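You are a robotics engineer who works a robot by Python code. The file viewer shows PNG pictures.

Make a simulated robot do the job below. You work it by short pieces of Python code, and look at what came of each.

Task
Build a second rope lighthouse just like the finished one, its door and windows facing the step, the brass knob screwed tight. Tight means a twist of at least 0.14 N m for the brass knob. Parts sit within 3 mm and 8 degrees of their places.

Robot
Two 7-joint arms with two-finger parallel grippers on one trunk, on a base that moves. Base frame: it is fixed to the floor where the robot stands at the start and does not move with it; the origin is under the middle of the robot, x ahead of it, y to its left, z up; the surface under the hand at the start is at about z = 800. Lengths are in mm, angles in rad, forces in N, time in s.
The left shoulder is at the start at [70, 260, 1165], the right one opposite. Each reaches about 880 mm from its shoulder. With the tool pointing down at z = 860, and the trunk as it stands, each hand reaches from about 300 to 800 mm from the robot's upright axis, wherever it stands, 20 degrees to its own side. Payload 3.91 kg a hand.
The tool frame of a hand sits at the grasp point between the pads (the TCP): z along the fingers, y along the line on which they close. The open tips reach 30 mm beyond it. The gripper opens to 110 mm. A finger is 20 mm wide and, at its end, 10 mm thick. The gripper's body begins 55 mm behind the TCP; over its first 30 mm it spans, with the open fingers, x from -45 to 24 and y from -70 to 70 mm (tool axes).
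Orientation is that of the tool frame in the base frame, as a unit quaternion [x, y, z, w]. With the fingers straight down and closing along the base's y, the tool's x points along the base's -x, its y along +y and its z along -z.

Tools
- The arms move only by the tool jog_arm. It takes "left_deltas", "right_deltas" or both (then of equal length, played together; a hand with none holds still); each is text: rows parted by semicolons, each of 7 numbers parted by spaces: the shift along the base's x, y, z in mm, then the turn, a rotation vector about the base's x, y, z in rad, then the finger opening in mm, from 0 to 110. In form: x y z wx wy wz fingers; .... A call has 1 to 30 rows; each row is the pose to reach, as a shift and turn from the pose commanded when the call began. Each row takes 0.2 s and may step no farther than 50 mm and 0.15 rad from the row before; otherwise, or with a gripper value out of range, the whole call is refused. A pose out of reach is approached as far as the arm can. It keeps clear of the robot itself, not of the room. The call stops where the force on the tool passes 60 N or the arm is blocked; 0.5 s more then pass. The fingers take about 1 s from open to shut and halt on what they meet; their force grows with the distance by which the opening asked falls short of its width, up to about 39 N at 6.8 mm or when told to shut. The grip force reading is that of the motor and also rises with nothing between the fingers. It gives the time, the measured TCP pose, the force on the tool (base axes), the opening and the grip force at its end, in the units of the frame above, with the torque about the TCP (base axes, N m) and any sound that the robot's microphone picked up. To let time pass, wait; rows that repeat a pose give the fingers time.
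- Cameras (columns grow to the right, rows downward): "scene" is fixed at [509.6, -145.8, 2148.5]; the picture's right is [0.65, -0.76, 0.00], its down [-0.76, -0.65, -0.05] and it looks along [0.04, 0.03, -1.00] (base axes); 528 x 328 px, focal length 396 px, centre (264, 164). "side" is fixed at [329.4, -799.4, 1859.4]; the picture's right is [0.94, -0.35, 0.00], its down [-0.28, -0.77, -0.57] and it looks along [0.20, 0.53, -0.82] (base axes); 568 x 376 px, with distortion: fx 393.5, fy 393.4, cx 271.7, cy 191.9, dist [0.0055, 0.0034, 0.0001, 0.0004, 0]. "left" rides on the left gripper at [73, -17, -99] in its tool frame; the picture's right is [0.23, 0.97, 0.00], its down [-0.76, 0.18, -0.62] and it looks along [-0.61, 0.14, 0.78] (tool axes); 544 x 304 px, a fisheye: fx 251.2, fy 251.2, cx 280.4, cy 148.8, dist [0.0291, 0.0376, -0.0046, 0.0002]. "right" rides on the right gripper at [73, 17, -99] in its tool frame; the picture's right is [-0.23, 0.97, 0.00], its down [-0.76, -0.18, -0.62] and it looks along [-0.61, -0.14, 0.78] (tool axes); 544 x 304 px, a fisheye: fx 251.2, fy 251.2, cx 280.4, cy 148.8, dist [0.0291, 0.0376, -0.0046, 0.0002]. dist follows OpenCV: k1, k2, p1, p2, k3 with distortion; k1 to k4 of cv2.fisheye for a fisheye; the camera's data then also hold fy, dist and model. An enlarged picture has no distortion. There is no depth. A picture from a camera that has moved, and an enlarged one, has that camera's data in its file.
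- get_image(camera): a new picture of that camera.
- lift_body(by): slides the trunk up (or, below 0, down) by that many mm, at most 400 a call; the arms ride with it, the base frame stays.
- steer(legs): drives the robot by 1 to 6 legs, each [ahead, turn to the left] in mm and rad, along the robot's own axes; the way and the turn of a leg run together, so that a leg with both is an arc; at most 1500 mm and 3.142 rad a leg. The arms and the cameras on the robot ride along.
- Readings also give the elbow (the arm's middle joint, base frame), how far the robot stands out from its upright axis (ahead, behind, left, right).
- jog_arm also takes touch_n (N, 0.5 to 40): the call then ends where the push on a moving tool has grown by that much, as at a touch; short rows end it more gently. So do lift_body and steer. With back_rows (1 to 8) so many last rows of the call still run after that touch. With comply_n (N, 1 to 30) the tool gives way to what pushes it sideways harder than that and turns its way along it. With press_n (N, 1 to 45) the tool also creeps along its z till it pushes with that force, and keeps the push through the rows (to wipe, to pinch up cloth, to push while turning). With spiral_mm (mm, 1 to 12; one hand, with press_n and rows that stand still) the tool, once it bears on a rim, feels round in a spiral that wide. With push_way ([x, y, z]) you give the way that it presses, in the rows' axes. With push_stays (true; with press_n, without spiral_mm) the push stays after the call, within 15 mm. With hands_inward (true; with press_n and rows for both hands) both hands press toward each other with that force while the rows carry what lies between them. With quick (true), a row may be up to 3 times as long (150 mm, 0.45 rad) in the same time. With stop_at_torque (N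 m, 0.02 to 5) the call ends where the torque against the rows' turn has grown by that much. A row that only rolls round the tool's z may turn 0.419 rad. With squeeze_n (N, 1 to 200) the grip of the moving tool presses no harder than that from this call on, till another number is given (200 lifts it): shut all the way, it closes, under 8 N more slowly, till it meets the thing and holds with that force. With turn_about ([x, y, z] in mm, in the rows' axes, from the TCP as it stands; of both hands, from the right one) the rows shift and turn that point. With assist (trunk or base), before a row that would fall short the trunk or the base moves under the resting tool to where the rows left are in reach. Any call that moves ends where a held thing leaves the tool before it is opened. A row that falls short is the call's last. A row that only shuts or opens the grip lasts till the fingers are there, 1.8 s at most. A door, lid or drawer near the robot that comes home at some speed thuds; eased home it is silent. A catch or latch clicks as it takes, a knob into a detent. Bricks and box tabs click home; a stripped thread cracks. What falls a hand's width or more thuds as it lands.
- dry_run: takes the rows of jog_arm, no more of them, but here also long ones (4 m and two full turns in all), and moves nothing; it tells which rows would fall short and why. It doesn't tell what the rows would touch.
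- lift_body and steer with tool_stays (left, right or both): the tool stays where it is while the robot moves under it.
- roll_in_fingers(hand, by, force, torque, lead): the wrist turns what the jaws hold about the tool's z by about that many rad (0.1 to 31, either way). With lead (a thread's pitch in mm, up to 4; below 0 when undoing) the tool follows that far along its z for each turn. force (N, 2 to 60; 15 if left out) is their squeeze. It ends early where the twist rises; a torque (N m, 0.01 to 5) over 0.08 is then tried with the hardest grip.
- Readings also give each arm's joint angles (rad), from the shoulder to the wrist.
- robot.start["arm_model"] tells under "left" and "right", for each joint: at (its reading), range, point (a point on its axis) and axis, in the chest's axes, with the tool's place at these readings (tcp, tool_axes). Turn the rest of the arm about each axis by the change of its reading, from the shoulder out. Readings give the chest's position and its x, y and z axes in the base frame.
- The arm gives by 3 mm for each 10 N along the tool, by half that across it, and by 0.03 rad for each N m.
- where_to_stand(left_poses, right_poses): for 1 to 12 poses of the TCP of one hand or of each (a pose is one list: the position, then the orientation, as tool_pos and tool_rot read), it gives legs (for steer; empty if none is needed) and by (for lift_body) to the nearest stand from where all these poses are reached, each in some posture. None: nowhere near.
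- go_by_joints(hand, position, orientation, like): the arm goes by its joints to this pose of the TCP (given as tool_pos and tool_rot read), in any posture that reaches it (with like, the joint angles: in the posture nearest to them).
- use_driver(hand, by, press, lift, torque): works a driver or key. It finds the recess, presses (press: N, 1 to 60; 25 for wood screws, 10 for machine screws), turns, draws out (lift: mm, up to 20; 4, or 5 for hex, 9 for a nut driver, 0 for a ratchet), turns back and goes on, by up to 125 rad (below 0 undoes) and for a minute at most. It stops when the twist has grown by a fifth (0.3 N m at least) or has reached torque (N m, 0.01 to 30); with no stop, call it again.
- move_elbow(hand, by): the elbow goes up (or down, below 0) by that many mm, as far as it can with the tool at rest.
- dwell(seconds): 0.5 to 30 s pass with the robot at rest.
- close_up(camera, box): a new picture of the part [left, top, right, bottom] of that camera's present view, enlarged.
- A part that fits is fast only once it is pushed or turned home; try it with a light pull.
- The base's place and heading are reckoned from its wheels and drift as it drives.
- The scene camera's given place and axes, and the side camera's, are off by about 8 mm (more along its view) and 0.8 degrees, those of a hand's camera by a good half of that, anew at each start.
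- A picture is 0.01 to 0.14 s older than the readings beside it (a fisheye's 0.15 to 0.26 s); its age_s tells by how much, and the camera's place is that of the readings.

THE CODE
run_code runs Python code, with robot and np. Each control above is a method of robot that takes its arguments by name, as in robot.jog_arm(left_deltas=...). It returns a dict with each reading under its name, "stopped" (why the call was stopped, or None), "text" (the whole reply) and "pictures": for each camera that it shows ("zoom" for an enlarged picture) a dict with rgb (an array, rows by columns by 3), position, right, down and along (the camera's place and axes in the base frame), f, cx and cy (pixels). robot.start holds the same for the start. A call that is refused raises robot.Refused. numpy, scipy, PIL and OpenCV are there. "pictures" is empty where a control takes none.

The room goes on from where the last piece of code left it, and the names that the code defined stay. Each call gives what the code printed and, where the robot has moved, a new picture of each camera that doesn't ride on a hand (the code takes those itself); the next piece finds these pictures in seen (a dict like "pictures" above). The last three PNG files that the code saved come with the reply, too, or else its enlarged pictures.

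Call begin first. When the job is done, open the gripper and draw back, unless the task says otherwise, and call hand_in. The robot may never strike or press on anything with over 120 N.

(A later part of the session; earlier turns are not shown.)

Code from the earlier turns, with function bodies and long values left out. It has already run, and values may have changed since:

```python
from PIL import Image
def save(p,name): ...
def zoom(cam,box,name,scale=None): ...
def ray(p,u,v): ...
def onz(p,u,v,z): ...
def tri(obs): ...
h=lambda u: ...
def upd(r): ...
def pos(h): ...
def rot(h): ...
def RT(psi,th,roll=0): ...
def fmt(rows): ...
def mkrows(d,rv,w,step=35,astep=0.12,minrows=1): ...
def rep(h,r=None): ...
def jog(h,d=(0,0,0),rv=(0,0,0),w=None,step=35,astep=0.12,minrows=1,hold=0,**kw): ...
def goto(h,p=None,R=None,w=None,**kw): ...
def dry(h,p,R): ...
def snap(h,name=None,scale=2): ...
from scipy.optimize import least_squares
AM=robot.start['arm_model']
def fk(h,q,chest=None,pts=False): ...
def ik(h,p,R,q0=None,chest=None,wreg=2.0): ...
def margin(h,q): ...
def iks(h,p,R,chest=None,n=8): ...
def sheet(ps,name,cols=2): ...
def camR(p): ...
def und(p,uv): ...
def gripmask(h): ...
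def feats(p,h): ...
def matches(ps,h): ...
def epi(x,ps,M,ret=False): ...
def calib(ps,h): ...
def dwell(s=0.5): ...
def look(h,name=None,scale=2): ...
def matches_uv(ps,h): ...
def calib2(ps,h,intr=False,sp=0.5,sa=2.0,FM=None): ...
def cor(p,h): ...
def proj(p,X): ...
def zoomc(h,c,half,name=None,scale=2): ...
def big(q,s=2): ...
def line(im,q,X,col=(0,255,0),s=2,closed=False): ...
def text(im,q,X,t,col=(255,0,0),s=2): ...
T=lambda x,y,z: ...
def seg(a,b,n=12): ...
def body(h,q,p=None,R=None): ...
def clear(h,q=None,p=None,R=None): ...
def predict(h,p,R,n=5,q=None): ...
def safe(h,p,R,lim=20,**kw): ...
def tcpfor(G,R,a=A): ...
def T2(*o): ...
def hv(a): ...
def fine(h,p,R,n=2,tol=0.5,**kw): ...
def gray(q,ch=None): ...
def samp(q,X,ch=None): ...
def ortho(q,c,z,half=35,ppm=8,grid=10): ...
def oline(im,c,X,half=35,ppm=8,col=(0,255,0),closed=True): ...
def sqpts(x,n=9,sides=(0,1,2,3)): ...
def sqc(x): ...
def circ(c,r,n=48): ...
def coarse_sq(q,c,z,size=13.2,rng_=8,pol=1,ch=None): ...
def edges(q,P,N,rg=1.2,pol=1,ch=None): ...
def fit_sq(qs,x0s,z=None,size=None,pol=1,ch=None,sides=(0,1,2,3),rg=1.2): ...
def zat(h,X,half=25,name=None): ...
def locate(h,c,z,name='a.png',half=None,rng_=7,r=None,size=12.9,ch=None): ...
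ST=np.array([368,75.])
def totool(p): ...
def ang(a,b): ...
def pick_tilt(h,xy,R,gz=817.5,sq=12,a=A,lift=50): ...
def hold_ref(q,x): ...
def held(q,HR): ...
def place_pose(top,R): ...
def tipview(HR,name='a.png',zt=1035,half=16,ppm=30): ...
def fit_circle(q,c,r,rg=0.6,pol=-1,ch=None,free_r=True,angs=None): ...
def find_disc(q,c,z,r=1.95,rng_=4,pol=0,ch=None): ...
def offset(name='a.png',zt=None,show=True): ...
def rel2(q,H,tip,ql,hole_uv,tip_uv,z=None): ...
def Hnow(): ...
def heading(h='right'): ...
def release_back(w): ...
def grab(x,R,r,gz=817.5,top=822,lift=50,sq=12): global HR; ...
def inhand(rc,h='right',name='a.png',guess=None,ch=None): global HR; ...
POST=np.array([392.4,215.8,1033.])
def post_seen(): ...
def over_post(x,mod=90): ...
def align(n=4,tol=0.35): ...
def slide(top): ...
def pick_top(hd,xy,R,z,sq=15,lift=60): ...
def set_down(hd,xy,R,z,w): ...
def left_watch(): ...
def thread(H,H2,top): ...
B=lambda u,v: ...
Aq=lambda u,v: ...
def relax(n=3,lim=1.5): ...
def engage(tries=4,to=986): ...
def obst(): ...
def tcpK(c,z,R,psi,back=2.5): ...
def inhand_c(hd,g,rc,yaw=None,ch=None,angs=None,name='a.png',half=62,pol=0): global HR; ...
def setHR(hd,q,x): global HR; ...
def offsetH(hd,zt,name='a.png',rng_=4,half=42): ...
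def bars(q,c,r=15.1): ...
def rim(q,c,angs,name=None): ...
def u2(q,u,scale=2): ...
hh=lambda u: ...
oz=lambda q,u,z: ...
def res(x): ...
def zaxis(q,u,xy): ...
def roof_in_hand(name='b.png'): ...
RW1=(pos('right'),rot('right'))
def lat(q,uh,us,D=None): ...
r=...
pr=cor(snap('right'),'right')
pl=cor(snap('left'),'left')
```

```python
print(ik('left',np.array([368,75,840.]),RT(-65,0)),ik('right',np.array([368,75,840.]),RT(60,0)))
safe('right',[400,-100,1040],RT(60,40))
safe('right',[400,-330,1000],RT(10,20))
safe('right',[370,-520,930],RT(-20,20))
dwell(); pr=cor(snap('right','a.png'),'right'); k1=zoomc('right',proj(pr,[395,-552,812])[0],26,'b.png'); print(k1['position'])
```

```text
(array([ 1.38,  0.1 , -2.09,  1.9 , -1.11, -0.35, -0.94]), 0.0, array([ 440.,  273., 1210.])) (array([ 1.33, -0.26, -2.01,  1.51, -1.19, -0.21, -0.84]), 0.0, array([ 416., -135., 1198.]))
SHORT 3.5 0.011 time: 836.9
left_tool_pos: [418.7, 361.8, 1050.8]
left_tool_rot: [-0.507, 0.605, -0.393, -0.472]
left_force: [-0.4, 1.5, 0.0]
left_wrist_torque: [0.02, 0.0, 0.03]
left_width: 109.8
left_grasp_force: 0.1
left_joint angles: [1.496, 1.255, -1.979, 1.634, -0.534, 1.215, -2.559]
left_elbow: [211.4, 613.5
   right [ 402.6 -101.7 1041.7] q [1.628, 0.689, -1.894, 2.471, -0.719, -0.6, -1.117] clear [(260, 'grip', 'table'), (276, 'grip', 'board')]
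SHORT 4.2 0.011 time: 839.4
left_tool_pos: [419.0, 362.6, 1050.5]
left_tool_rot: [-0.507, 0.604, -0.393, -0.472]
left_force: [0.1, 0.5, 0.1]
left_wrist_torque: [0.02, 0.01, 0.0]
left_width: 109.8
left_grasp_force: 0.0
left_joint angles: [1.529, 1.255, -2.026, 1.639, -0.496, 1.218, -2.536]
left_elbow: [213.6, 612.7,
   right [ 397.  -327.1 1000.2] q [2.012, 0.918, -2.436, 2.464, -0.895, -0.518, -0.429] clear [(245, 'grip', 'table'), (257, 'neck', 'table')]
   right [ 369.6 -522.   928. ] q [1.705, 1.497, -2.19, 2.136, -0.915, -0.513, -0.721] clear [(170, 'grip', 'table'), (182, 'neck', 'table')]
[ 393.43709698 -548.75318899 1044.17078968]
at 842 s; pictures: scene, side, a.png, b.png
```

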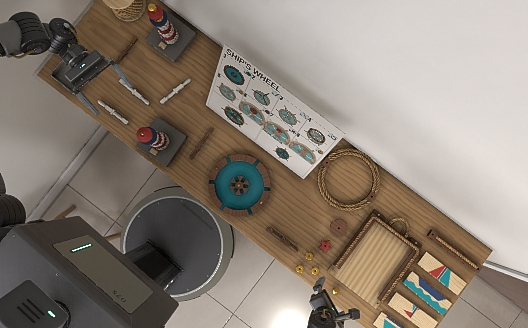

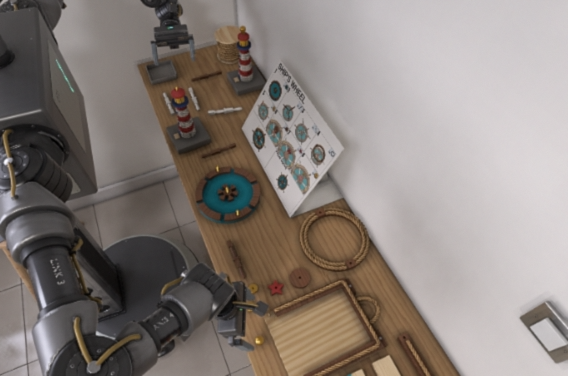

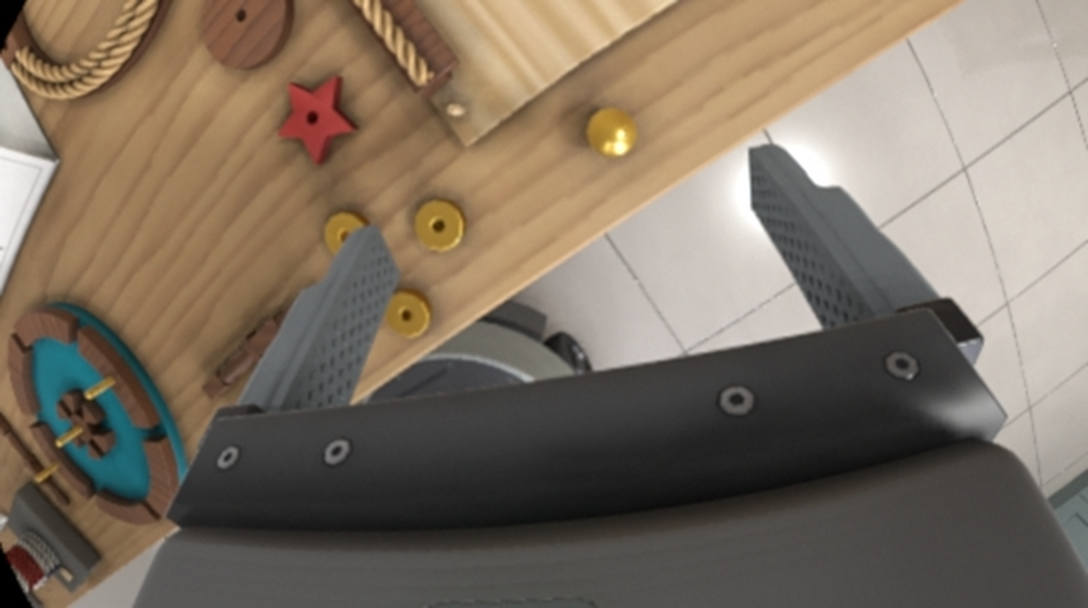

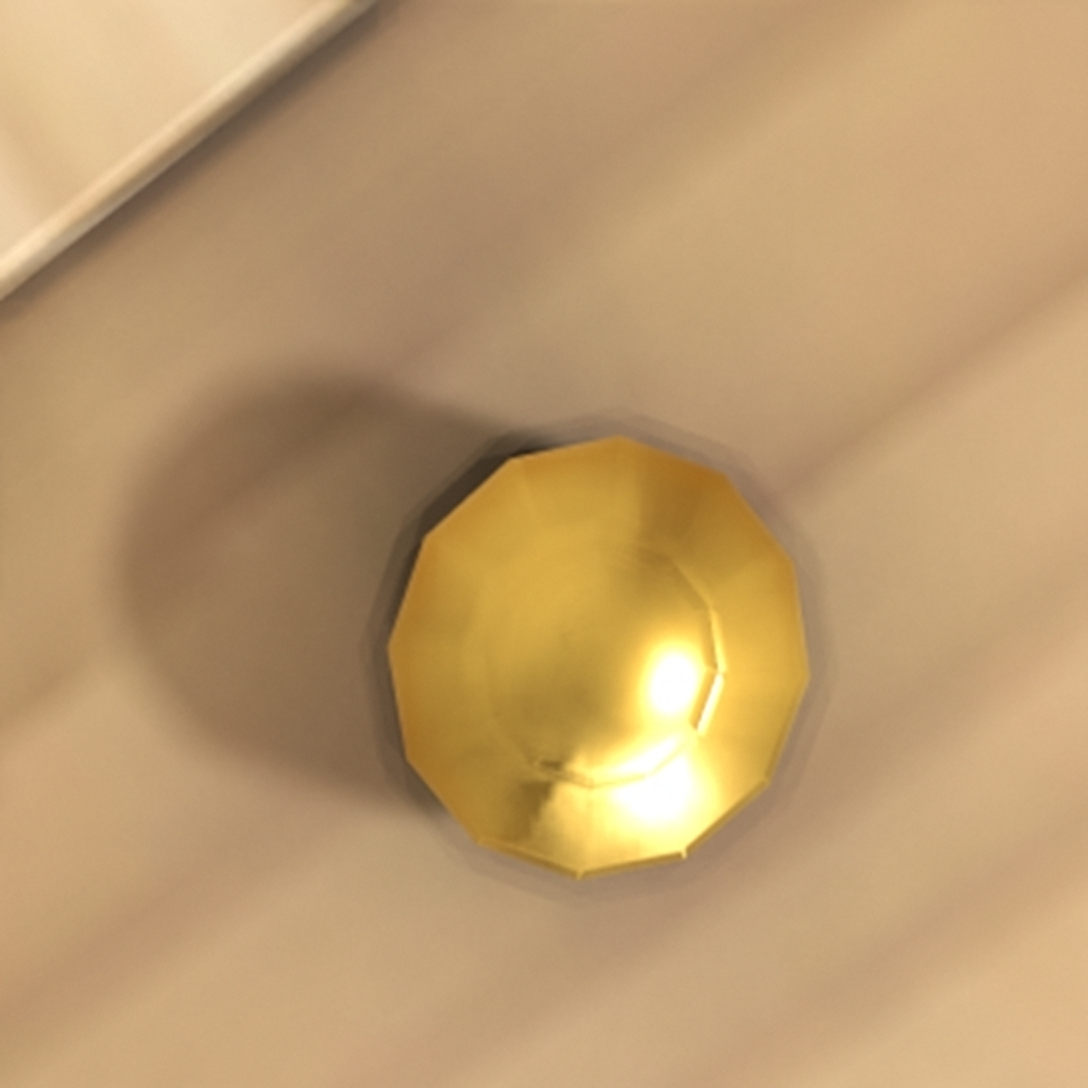

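```python
vs=[(620,435),(728,475),(797,565),(809,676),(769,785),(686,857),(579,880),(476,843),(405,755),(387,648),(423,538),(510,458)]
V=np.array([oz(k1,u,815) for u in vs]); KC=V.mean(0); print(KC,np.linalg.norm(V-KC,axis=1).round(2),(np.degrees(np.arctan2(*(V-KC)[:,1::-1].T))%30).round(1))
for p,Rr in [([290,-552,870],RT(0,70)),([300,-500,880],RT(-30,70)),([300,-600,880],RT(25,70))]:
    print(p,dry('right',p,Rr)[:150],predict('right',p,Rr))
```

```text
[ 388.81697614 -552.92449408  815.        ] [11.23 11.25 11.3  11.16 11.21 11.18 11.22 11.21 11.25 11.28 11.29 11.26] [24.  22.9 22.8 23.9 23.7 24.4 24.2 23.6 22.7 24.2 24.5 23.9]
[290, -552, 870] every row is in reach ([(154, 'grip', 'table'), (158, 'grip', 'table'), (164, 'neck', 'table')], array([ 0.24,  1.35, -2.  ,  1.76,  1.45, -0.15, -1.94]))
[300, -500, 880] every row is in reach ([(131, 'grip', 'table'), (135, 'grip', 'table'), (147, 'neck', 'table')], array([-0.48,  0.97, -0.84,  2.12,  1.45, -0.5 , -2.6 ]))
[300, -600, 880] every row is in reach ([(156, 'grip', 'table'), (157, 'grip', 'table'), (166, 'neck', 'table')], array([ 0.56,  1.36, -2.35,  1.29,  1.45,  0.28, -1.57]))
at 842 s; pictures: scene, side
```

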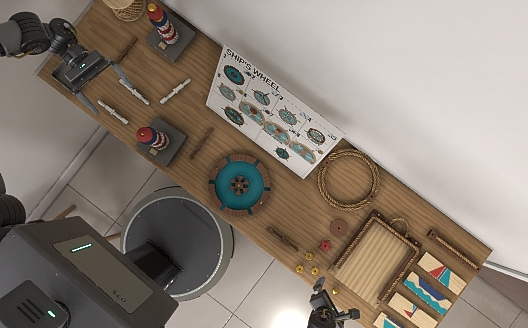

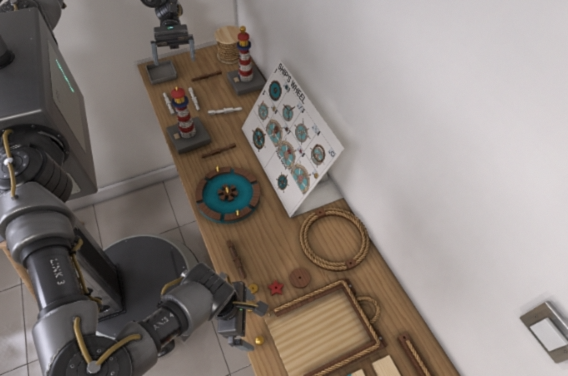

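```python
print(predict('right',[295,-580,885],RT(15,55)))
safe('right',[295,-580,885],RT(15,55),touch_n=6)
dwell(); pr=cor(snap('right'),'right'); k2=zoomc('right',proj(pr,[KC[0],KC[1],812])[0],26,'b.png'); print(k2['position'])
```

```text
([(155, 'neck', 'table'), (159, 'grip', 'table'), (163, 'grip', 'table')], array([ 1.12,  1.65, -2.55,  1.79,  0.76,  0.13, -1.9 ]))
   right [ 297.  -580.7  885.9] q [1.065, 1.604, -2.539, 1.768, 0.82, 0.112, -1.878] clear [(482, 'grip', 'board'), (516, 'neck', 'board')]
[ 262.38351118 -606.46247761  998.15852889]
at 847 s; pictures: scene, side, b.png
```

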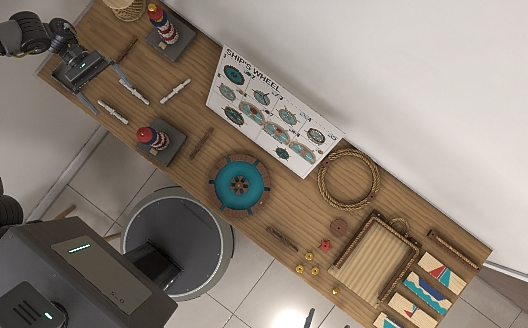

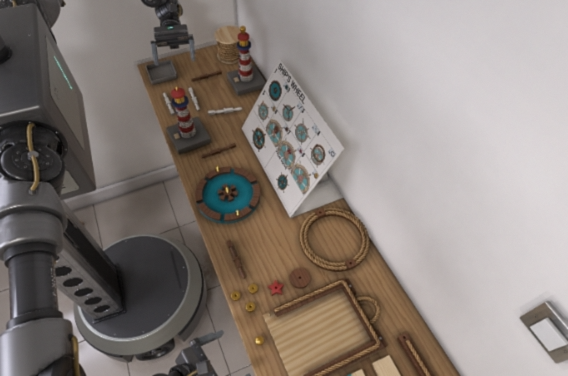

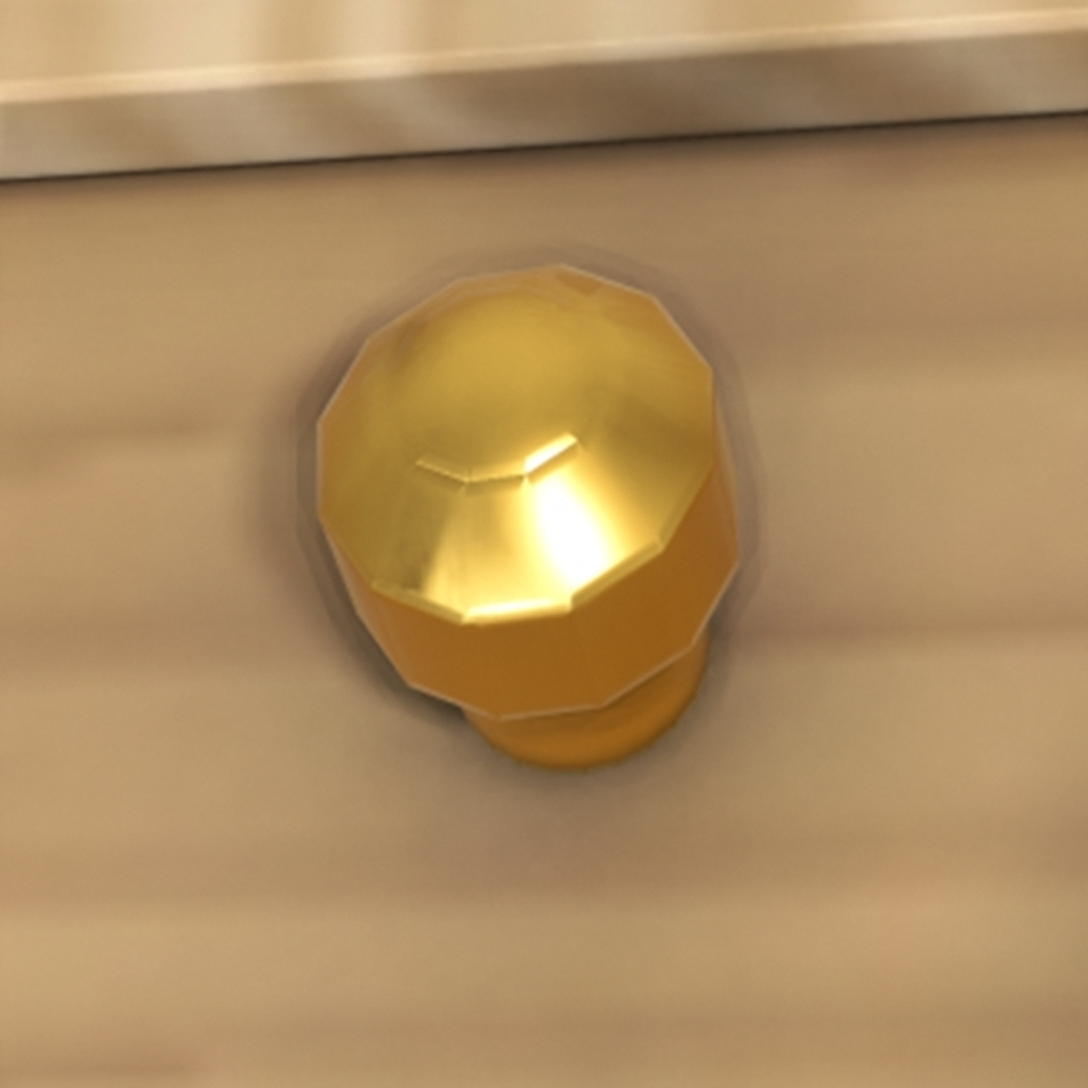

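```python
top=[(560,264),(655,297),(712,367),(715,464),(663,551),(571,610),(466,624),(371,590),(318,516),(318,424),(367,339),(458,281)]
def fitk(x):
    c=np.array([x[0],x[1],x[2]])
    o=[]
    for u in top:
        P=oz(k2,u,x[2])-c; a=(np.degrees(np.arctan2(P[1],P[0]))-x[4]+15)%30-15
        o+=[np.linalg.norm(P)-x[3],np.radians(a)*11]
    for u in vs:
        P=oz(k1,u,x[2])-c; a=(np.degrees(np.arctan2(P[1],P[0]))-x[4]+15)%30-15
        o+=[np.linalg.norm(P)-x[3],np.radians(a)*11]
    return o
s=least_squares(fitk,[389,-553,818,11,23.7]); print(s.x.round(2),np.abs(s.fun).max())
KX=s.x
for ut,ub in [((466,624),(501,719)),((571,610),(601,707)),((663,551),(692,647))]:
    P=oz(k2,ut,KX[2]); print(P.round(1),zaxis(k2,ub,P).round(1))
c,r,e=fit_circle(k2,[KX[0],KX[1],800],7,2.5,0,(1,0,-1),angs=np.arange(150,260,8)); print(c,r,e)
```

```text
[ 389.04 -553.02  821.3    10.85   23.9 ] 0.34364700556196714
[ 378.5 -552.2  821.3] [ 378.5 -552.2  812.6]
[ 379.3 -557.6  821.3] [ 379.3 -557.6  812.5]
[ 382.8 -561.9  821.3] [ 382.8 -562.1  812.7]
[ 390.36848347 -552.62841121  800.        ] 7.179107749028675 0.039519539214873056
at 847 s; pictures: none, as the robot has not moved
```

```python
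RK=RT(8.9,0)
safe('right',[350,-560,920],RT(10,25),w=50)
safe('right',[389,-553,885],RK); fine('right',[389,-553,878],RK,2)
def poly(c,r,yaw,n=12): return np.array([np.array(c[:3])+r*hv(yaw+360/n*i) for i in range(n+1)])
def knobview(hd,c,name,half=40):
    p=cor(snap(hd),hd); q=zoomc(hd,proj(p,c[:3])[0],half); im=big(q)
    line(im,q,poly(c,11,c[4])); line(im,q,poly([c[0],c[1],c[2]-8.7],11,c[4]),(255,0,0)); Image.fromarray(im).save(name); return q
k3=knobview('right',KX,'b.png'); rep('right')
```

```text
right [ 348.3 -559.2  919.9] q [1.204, 1.688, -1.838, 2.004, -0.522, -0.216, -1.593] clear [(160, 'grip', 'table'), (172, 'neck', 'table')]
   right [ 389.9 -552.3  885.9] q [1.271, 1.309, -1.738, 1.691, -1.126, -0.131, -1.37] clear [(140, 'grip', 'table'), (148, 'neck', 'table')]
right pos [ 389.4 -553.5  877.5] F [-0.4, 0.9, -0.4] T [0.0, 0.01, -0.01] w 50.0 g 0.1 q [1.253, 1.302, -1.744, 1.674, -1.101, -0.134, -1.382] elb [190.8, -618.9, 1257.1] stop: None
at 854 s; pictures: scene, side, b.png
```

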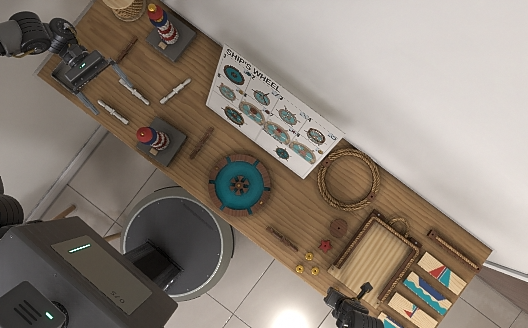

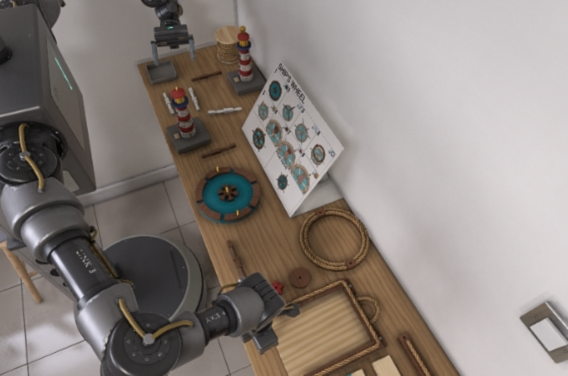

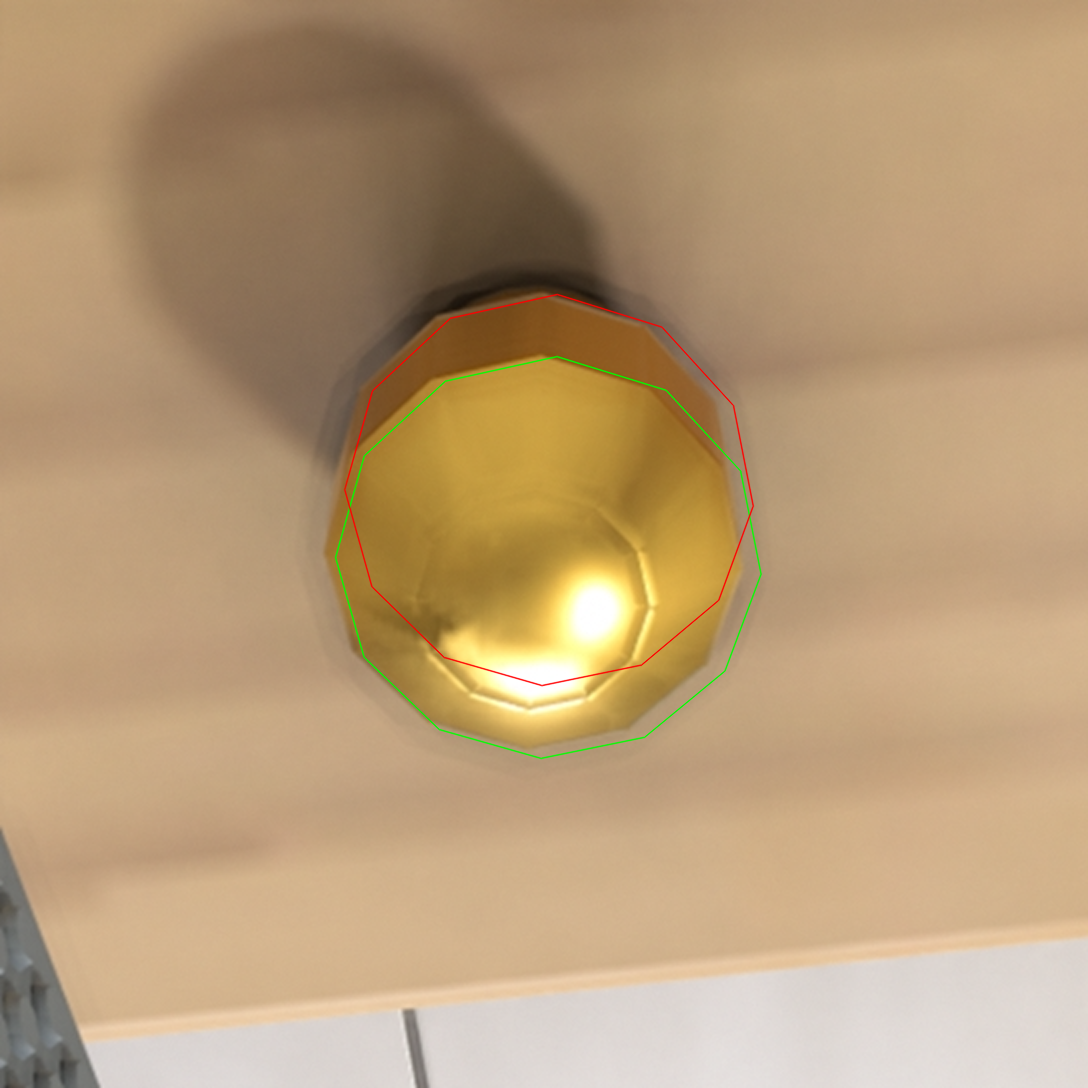

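```python
r=goto('right',[389.2,-551.4,850],RK,w=38,step=8,touch_n=4); assert not r['stopped']
r=goto('right',[389.2,-551.4,838],RK,step=4,touch_n=3); fine('right',[389.2,-551.4,838],RK,1); rep('right')
k3=knobview('right',KX,'b.png',55)
```

```text
right pos [ 389.8 -552.7  837.2] F [0.2, 0.7, -0.2] T [0.0, 0.05, 0.05] w 38.0 g 0.0 q [1.164, 1.246, -1.761, 1.587, -1.0, -0.129, -1.407] elb [206.3, -608.2, 1232.9] stop: None
at 858 s; pictures: scene, side, b.png
```

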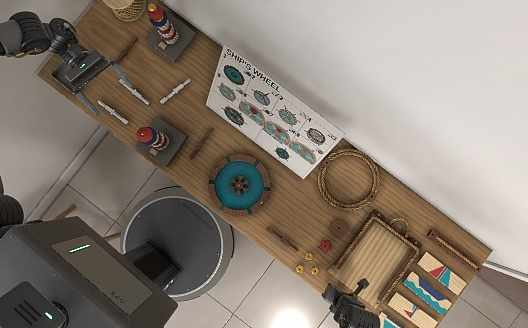

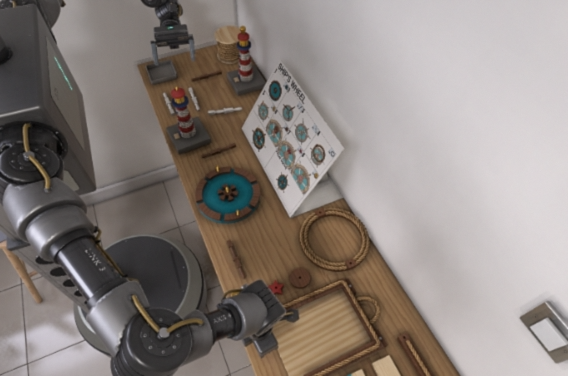

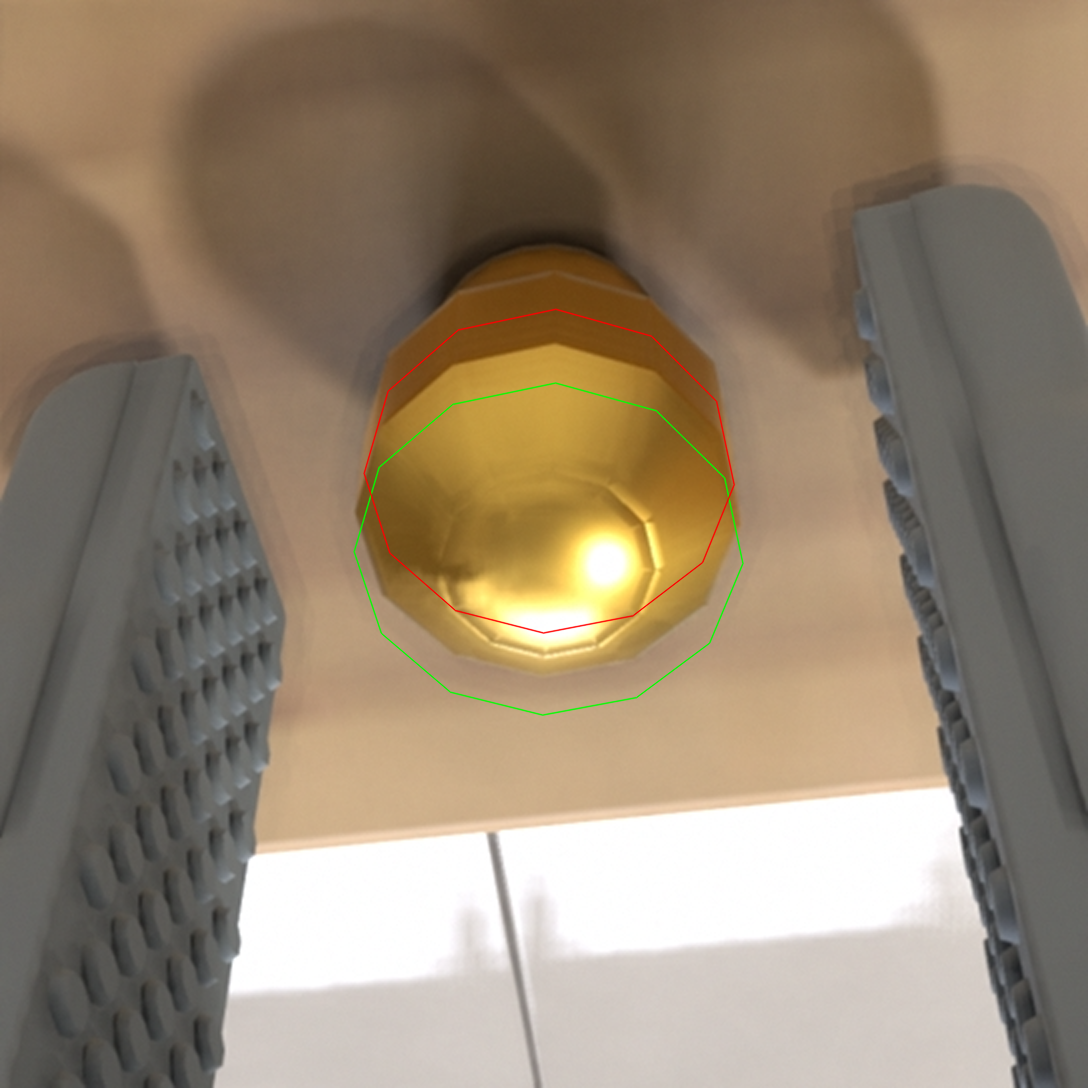

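```python
zt_=pos('right')[2]-30
A_=oz(k3,(191,356),zt_); B_=oz(k3,(857,211),zt_); print(A_,B_,np.linalg.norm(A_-B_))
tv=[(555,343),(658,370),(724,438),(742,523),(708,603),(633,657),(544,676),(453,653),(383,594),(357,512),(381,428),(453,364)]
for z in [815,818,821]:
    V=np.array([oz(k3,u,z) for u in tv]); c=V.mean(0); print(z,c.round(2),np.linalg.norm(V-c,axis=1).mean().round(2),'rel',RK.inv().apply(c-(A_+B_)/2).round(2)+[10,0,30])
```

```text
[ 395.79427182 -532.01578774  807.2       ] [ 402.16674362 -571.67889624  807.2       ] 40.17176337763167
815 [ 387.8  -552.96  815.  ] 11.35 rel [-1.21 -0.63 22.2 ]
818 [ 389.62 -553.1   818.  ] 11.07 rel [ 0.56 -0.21 19.2 ]
821 [ 391.43 -553.24  821.  ] 10.79 rel [ 2.33  0.21 16.2 ]
at 858 s; pictures: none, as the robot has not moved
```

```python
jog('right',w=0,squeeze_n=10); dwell(); rep('right'); zK=pos('right')[2]
jog('right',d=(0,0,80),step=10); dwell(); rep('right')
k4=zoomc('right',proj(cor(snap('right'),'right'),pos('right')+[0,0,-20])[0],55,'b.png')
RK2=RT(38.9,0)
safe('right',[400,-300,950],RT(20,0))
safe('right',[400,-60,950],RK2)
print(dry('right',[368,75,900],RK2)[:200],predict('right',[368,75,900],RK2), ST)
```

```text
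right pos [ 389.9 -553.2  836.8] F [-0.6, 0.6, 0.9] T [-0.02, -0.01, 0.02] w 21.0 g 10.4 q [1.164, 1.246, -1.761, 1.585, -1.0, -0.129, -1.408] elb [206.3, -608.2, 1232.9] stop: None
right pos [ 391.3 -551.9  917.1] F [0.4, 0.6, -0.4] T [-0.01, 0.01, -0.03] w 21.0 g 9.9 q [1.311, 1.337, -1.672, 1.728, -1.234, -0.106, -1.346] elb [180.8, -620.3, 1264.9] stop: None
SHORT 4.5 0.006 time: 864.3
left_tool_pos: [418.8, 361.5, 1050.9]
left_tool_rot: [-0.507, 0.605, -0.393, -0.472]
left_force: [0.1, -0.1, 0.3]
left_wrist_torque: [-0.01, 0.02, 0.0]
left_width: 109.8
left_grasp_force: 0.0
left_joint angles: [1.52, 1.25, -2.03, 1.632, -0.487, 1.218, -2.539]
left_elbow: [214.5, 609.9, 
   right [ 396.2 -302.3  949.5] q [1.618, 0.813, -1.997, 2.211, -1.234, -0.208, -0.567] clear [(204, 'grip', 'table'), (211, 'neck', 'table')]
   right [401.2 -57.9 949.2] q [1.609, 0.103, -1.946, 1.99, -1.215, -0.117, -0.389] clear [(183, 'grip', 'tower'), (198, 'grip', 'post')]
every row is in reach ([(59, 'grip', 'tower'), (79, 'cam', 'tower'), (79, 'grip', 'post')], array([ 1.48, -0.26, -1.97,  1.64, -1.2 , -0.11, -0.35])) [368.  75.]
at 866 s; pictures: scene, side, b.png
```

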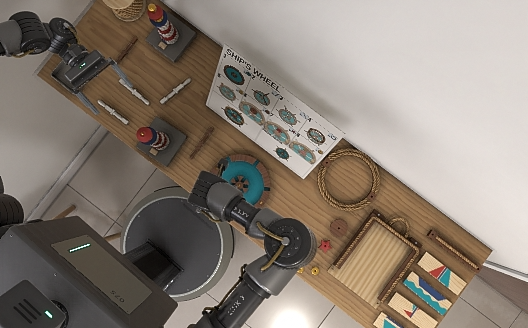

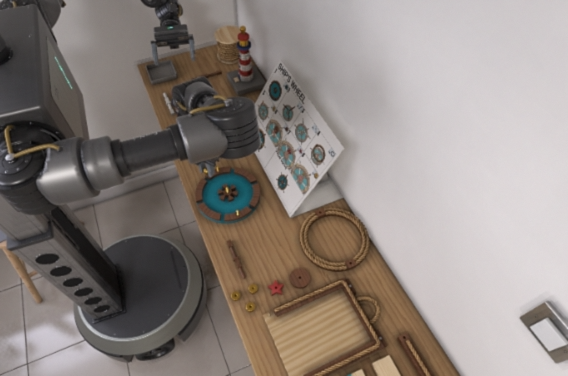

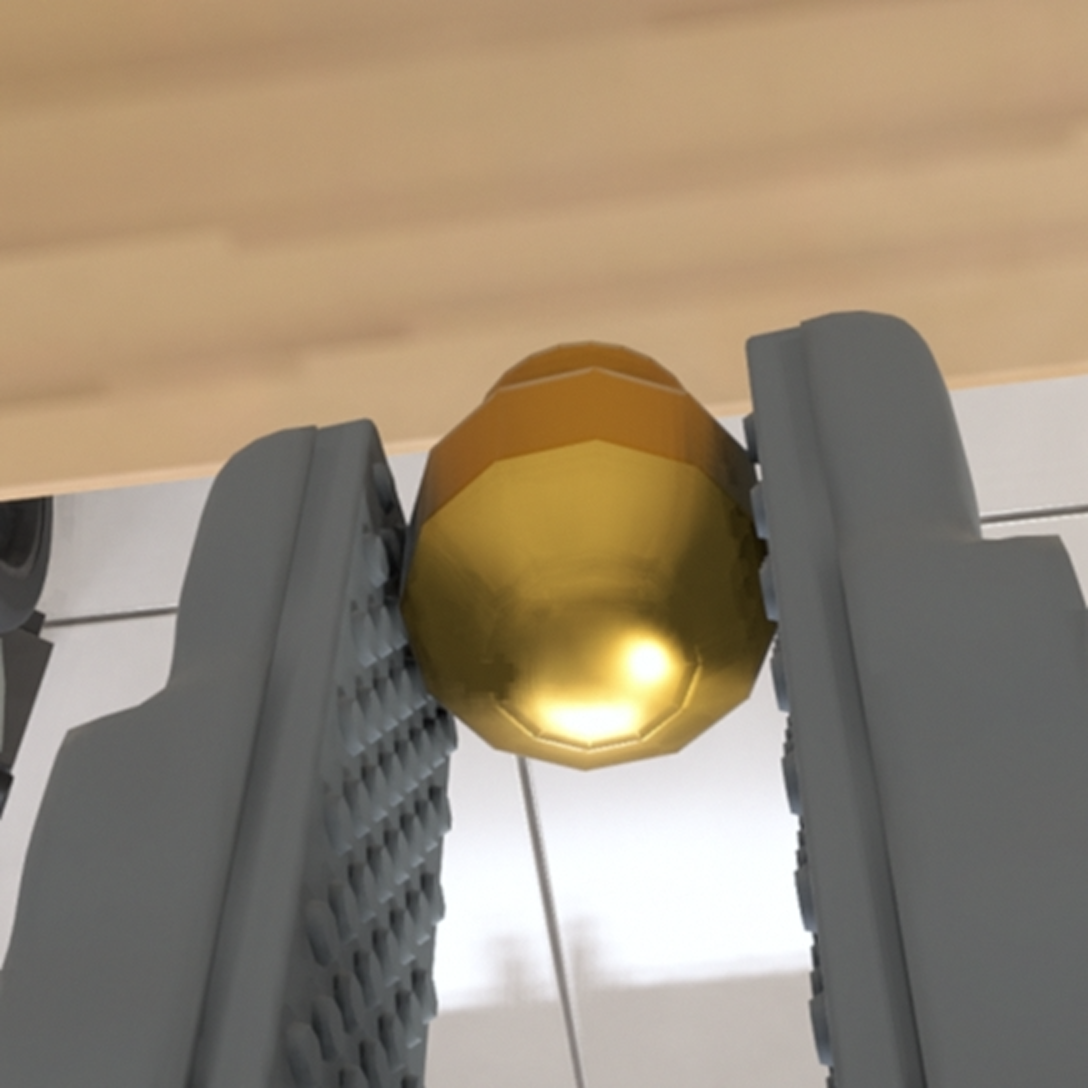

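```python
safe('right',[420,40,1060],RT(70,50))
safe('right',[450,110,1070],RT(88,95)); dwell()
g=pos('right')+rot('right').apply([0,0,30])
pl=cor(snap('left'),'left'); print(proj(pl,g)); k5=zoomc('left',proj(pl,g)[0],26,'a.png')
safe('right',[450,90,1060],RT(80,30)); dwell()
g=pos('right')+rot('right').apply([0,0,25])
pl=cor(snap('left'),'left'); print(proj(pl,g)); k6=zoomc('left',proj(pl,g)[0],26,'b.png')
```

```text
right [ 422.1   41.3 1061.1] q [1.454, 0.408, -1.676, 2.232, -0.67, -0.567, -1.307] clear [(191, 'grip', 'post'), (209, 'grip', 'tower')]
   right [ 450.   108.4 1069.7] q [0.944, 0.403, -1.524, 1.794, 0.049, 0.201, -2.168] clear [(150, 'grip', 'post'), (150, 'grip', 'tower')]
[[232.50716078 -38.1072356 ]]
   right [ 448.6   91.9 1060.6] q [1.63, 0.112, -1.681, 1.869, -0.962, -0.152, -1.246] clear [(140, 'grip', 'post'), (166, 'neck', 'post')]
[[229.88805454 -18.91898927]]
at 874 s; pictures: scene, side, a.png, b.png
```

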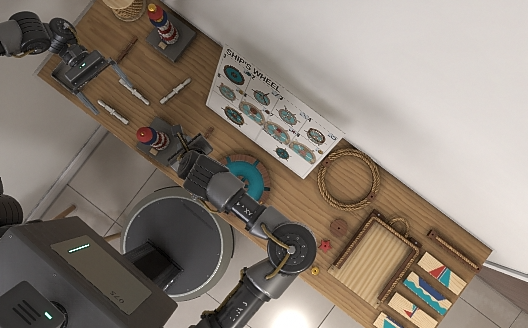

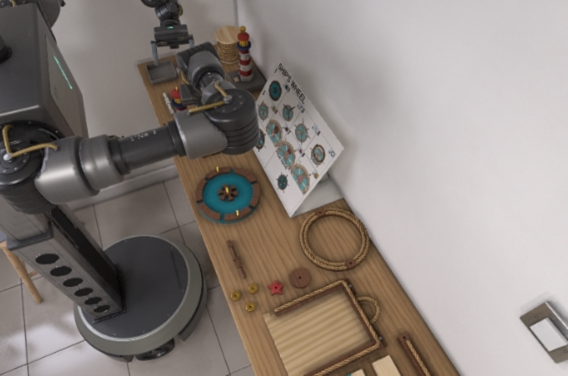

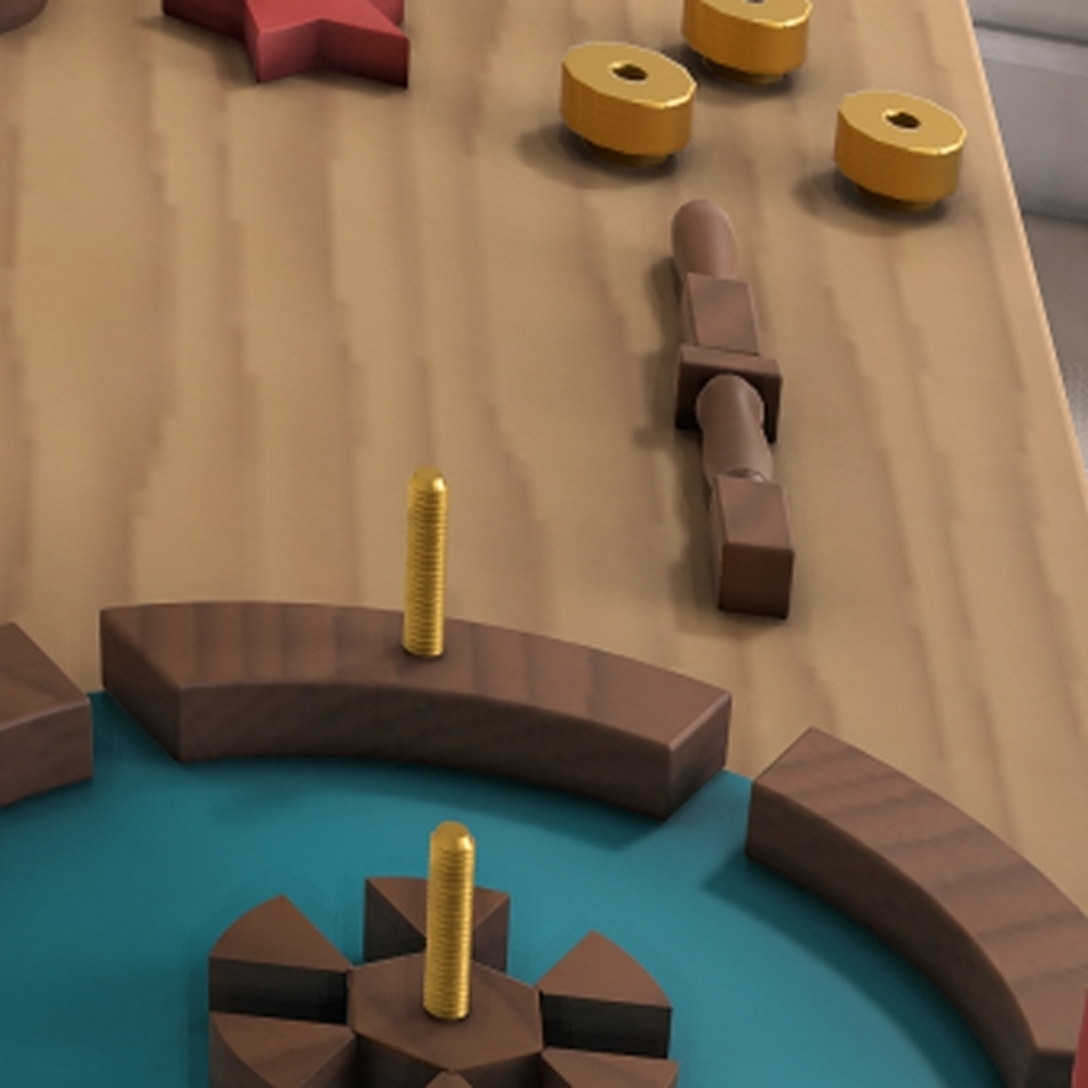

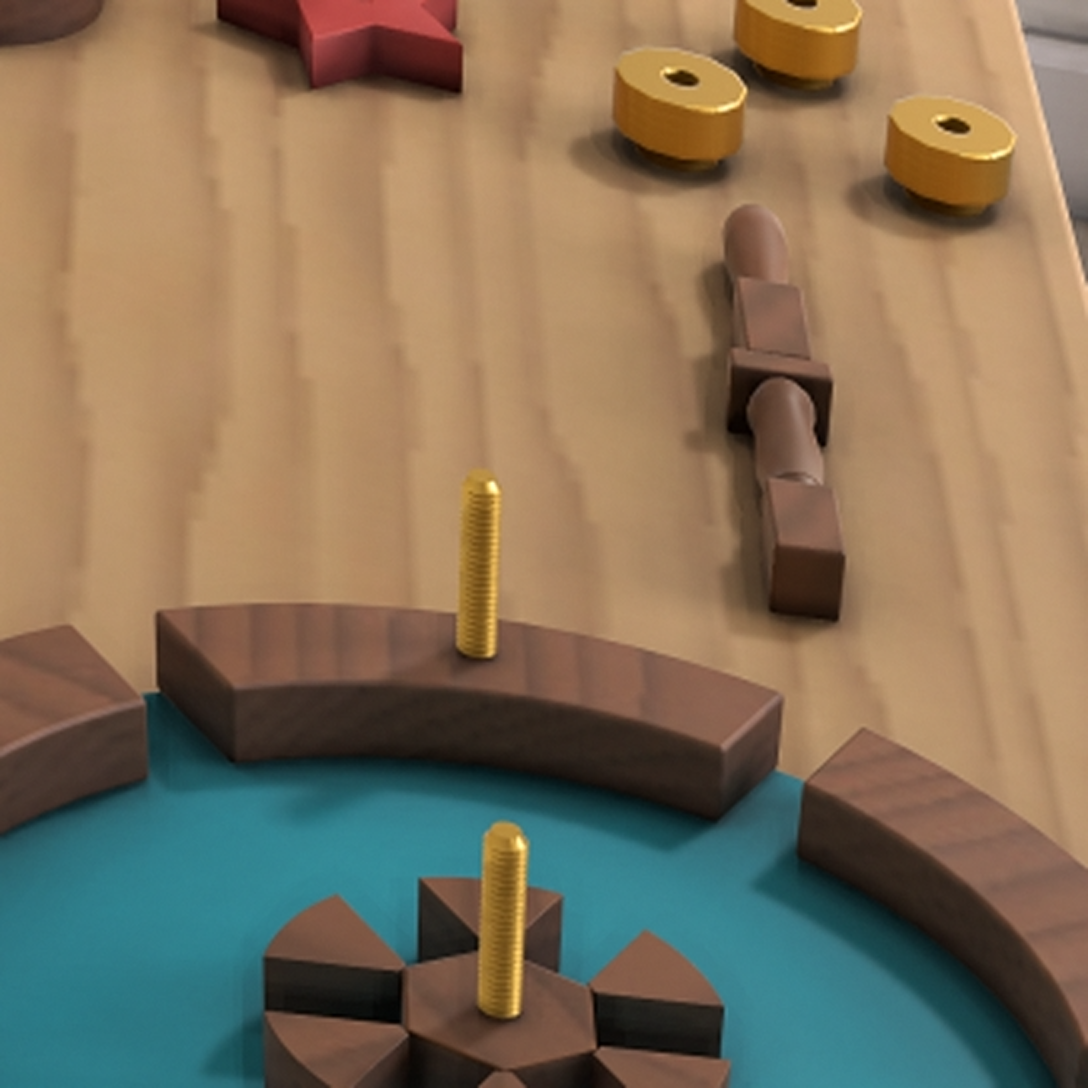

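```python
LW4=(pos('left'),rot('left'))
print(predict('left',[435,335,1075],RT(-100,90)))
safe('left',[435,335,1075],RT(-100,90))
dwell(); g=pos('right')+rot('right').apply([0,0,25])
pl=cor(snap('left'),'left'); print(proj(pl,g)); k6=zoomc('left',proj(pl,g)[0],26,'b.png')
safe('right',[470,110,1030],RT(88,100)); dwell()
g=pos('right')+rot('right').apply([0,0,30])
pl=cor(snap('left'),'left'); print(proj(pl,g)); k5=zoomc('left',proj(pl,g)[0],26,'a.png')
```

```text
([(40, 'upper', 'lwall'), (41, 'upper', 'lwall'), (42, 'upper', 'lwall')], array([ 1.19,  1.22, -1.71,  1.6 , -0.17,  1.35, -2.25]))
   left [ 436.2  335.4 1074.1] q [1.196, 1.216, -1.721, 1.593, -0.164, 1.346, -2.246] clear [(46, 'upper', 'lwall'), (56, 'fore', 'lwall')]
[[235.11393088  49.55888926]]
   right [ 470.3  107.9 1028.6] q [0.866, 0.349, -1.536, 1.588, 0.14, 0.41, -2.213] clear [(131, 'grip', 'tower'), (140, 'grip', 'board')]
[[217.65471862  60.43970529]]
at 879 s; pictures: scene, side, b.png, a.png
```

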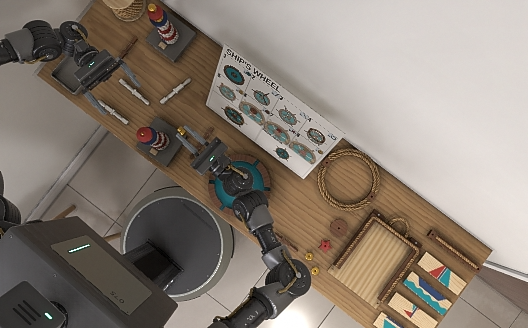

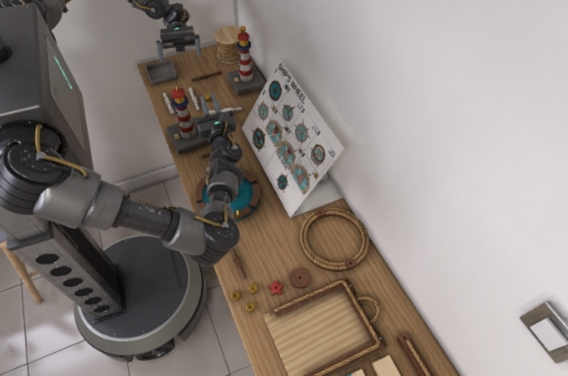

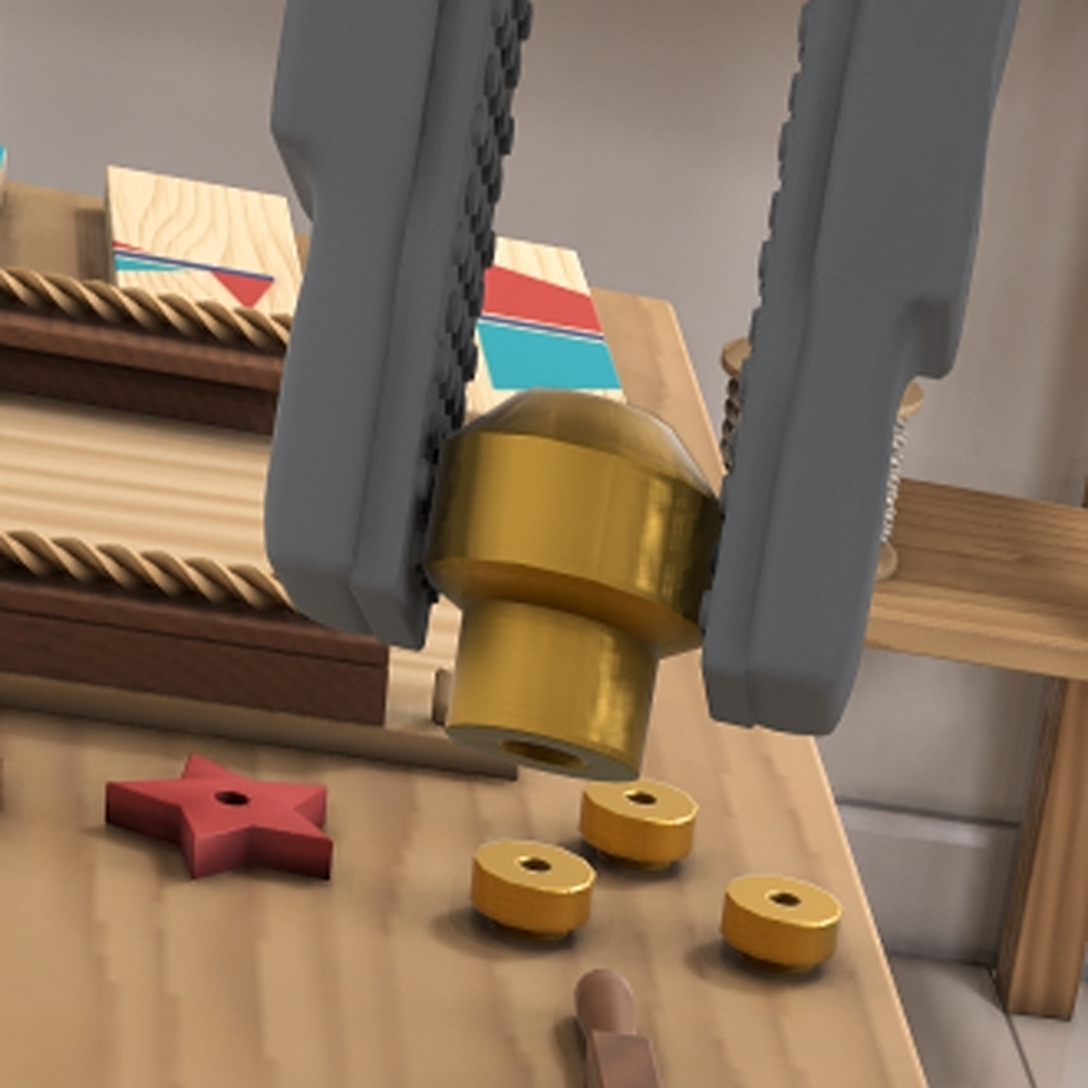

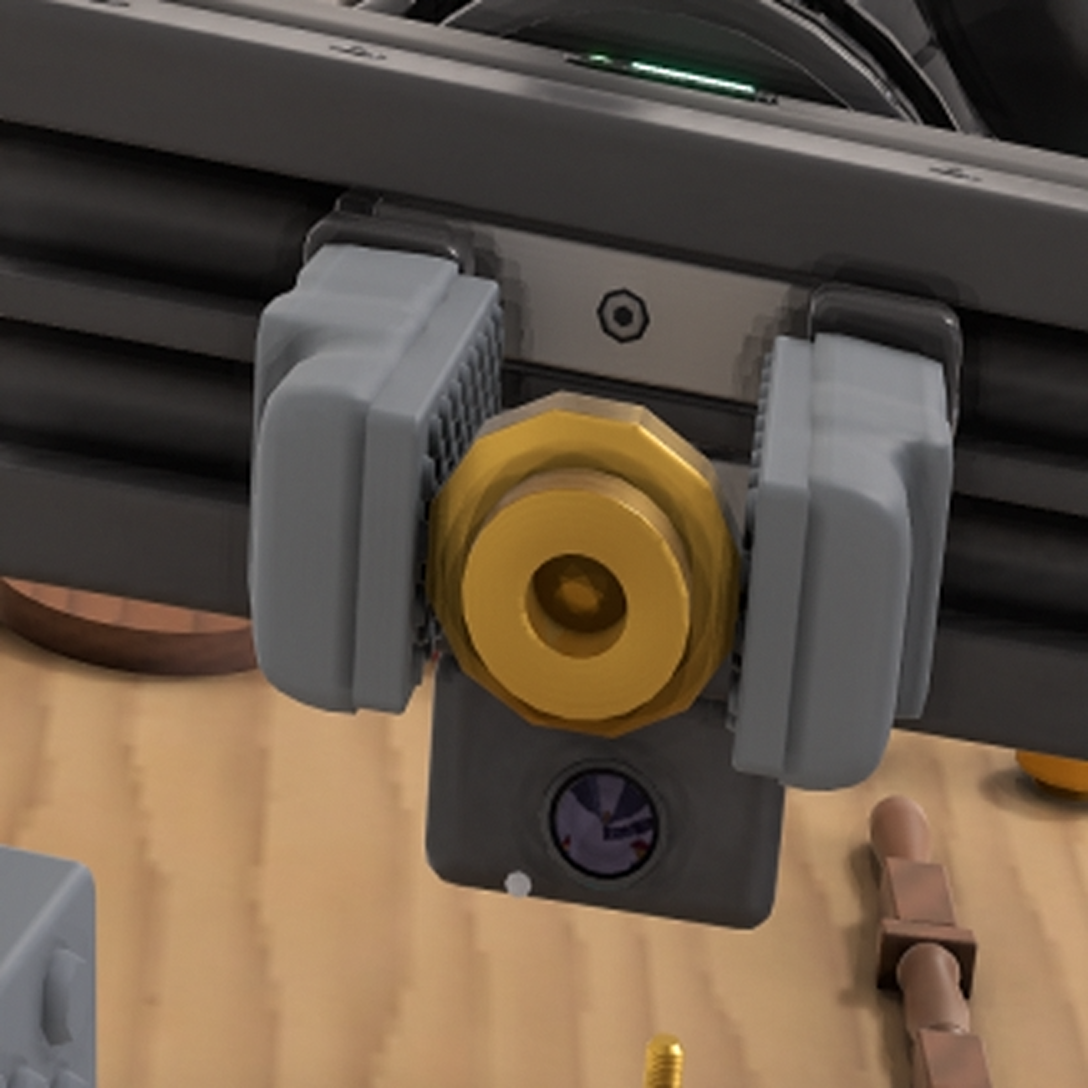

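```python
RK2=RT(25,0)
safe('right',[450,50,1020],RT(75,45))
safe('right',[410,20,960],RT(45,10))
safe('right',[372,62,900],RK2,touch_n=6); fine('right',[372,62,880],RK2,2,touch_n=4)
r=goto('right',[372,62,zK+6],RK2,step=8,touch_n=4); assert not r['stopped']
r=jog('right',d=(0,0,-12),step=1.0,touch_n=2.5); dwell(); rep('right'); assert r['stopped']
jog('right',w=27,hold=1); jog('right',w=44); dwell()
jog('right',d=(0,0,60),step=12); dwell()
k3=knobview('right',[372,62,818.5,0,10],'b.png',40)
```

```text
right [ 448.8   51.8 1020.9] q [1.396, 0.365, -1.684, 2.032, -0.675, -0.41, -1.478] clear [(165, 'grip', 'post'), (175, 'grip', 'tower')]
   right [411.6  19.9 960.8] q [1.564, -0.009, -1.855, 1.915, -1.225, -0.262, -0.463] clear [(124, 'grip', 'tower'), (131, 'grip', 'post')]
   right [372.   59.4 899.8] q [1.442, -0.211, -1.944, 1.66, -1.234, -0.157, -0.147] clear [(61, 'grip', 'tower'), (81, 'grip', 'post')]
STOPPED: stopped in row 7 (right hand): the force on the tool changed by as much as was asked; the commanded pose now lies on the row's line, as far along as the tool got
right pos [373.1  62.8 838.5] F [0.4, -0.1, 0.7] T [-0.02, 0.01, 0.02] w 21.0 g 10.0 q [1.323, -0.239, -2.035, 1.496, -1.155, -0.204, -0.26] elb [417.1, -143.9, 1199.3] stop: None
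at 899 s; pictures: scene, side, b.png
```

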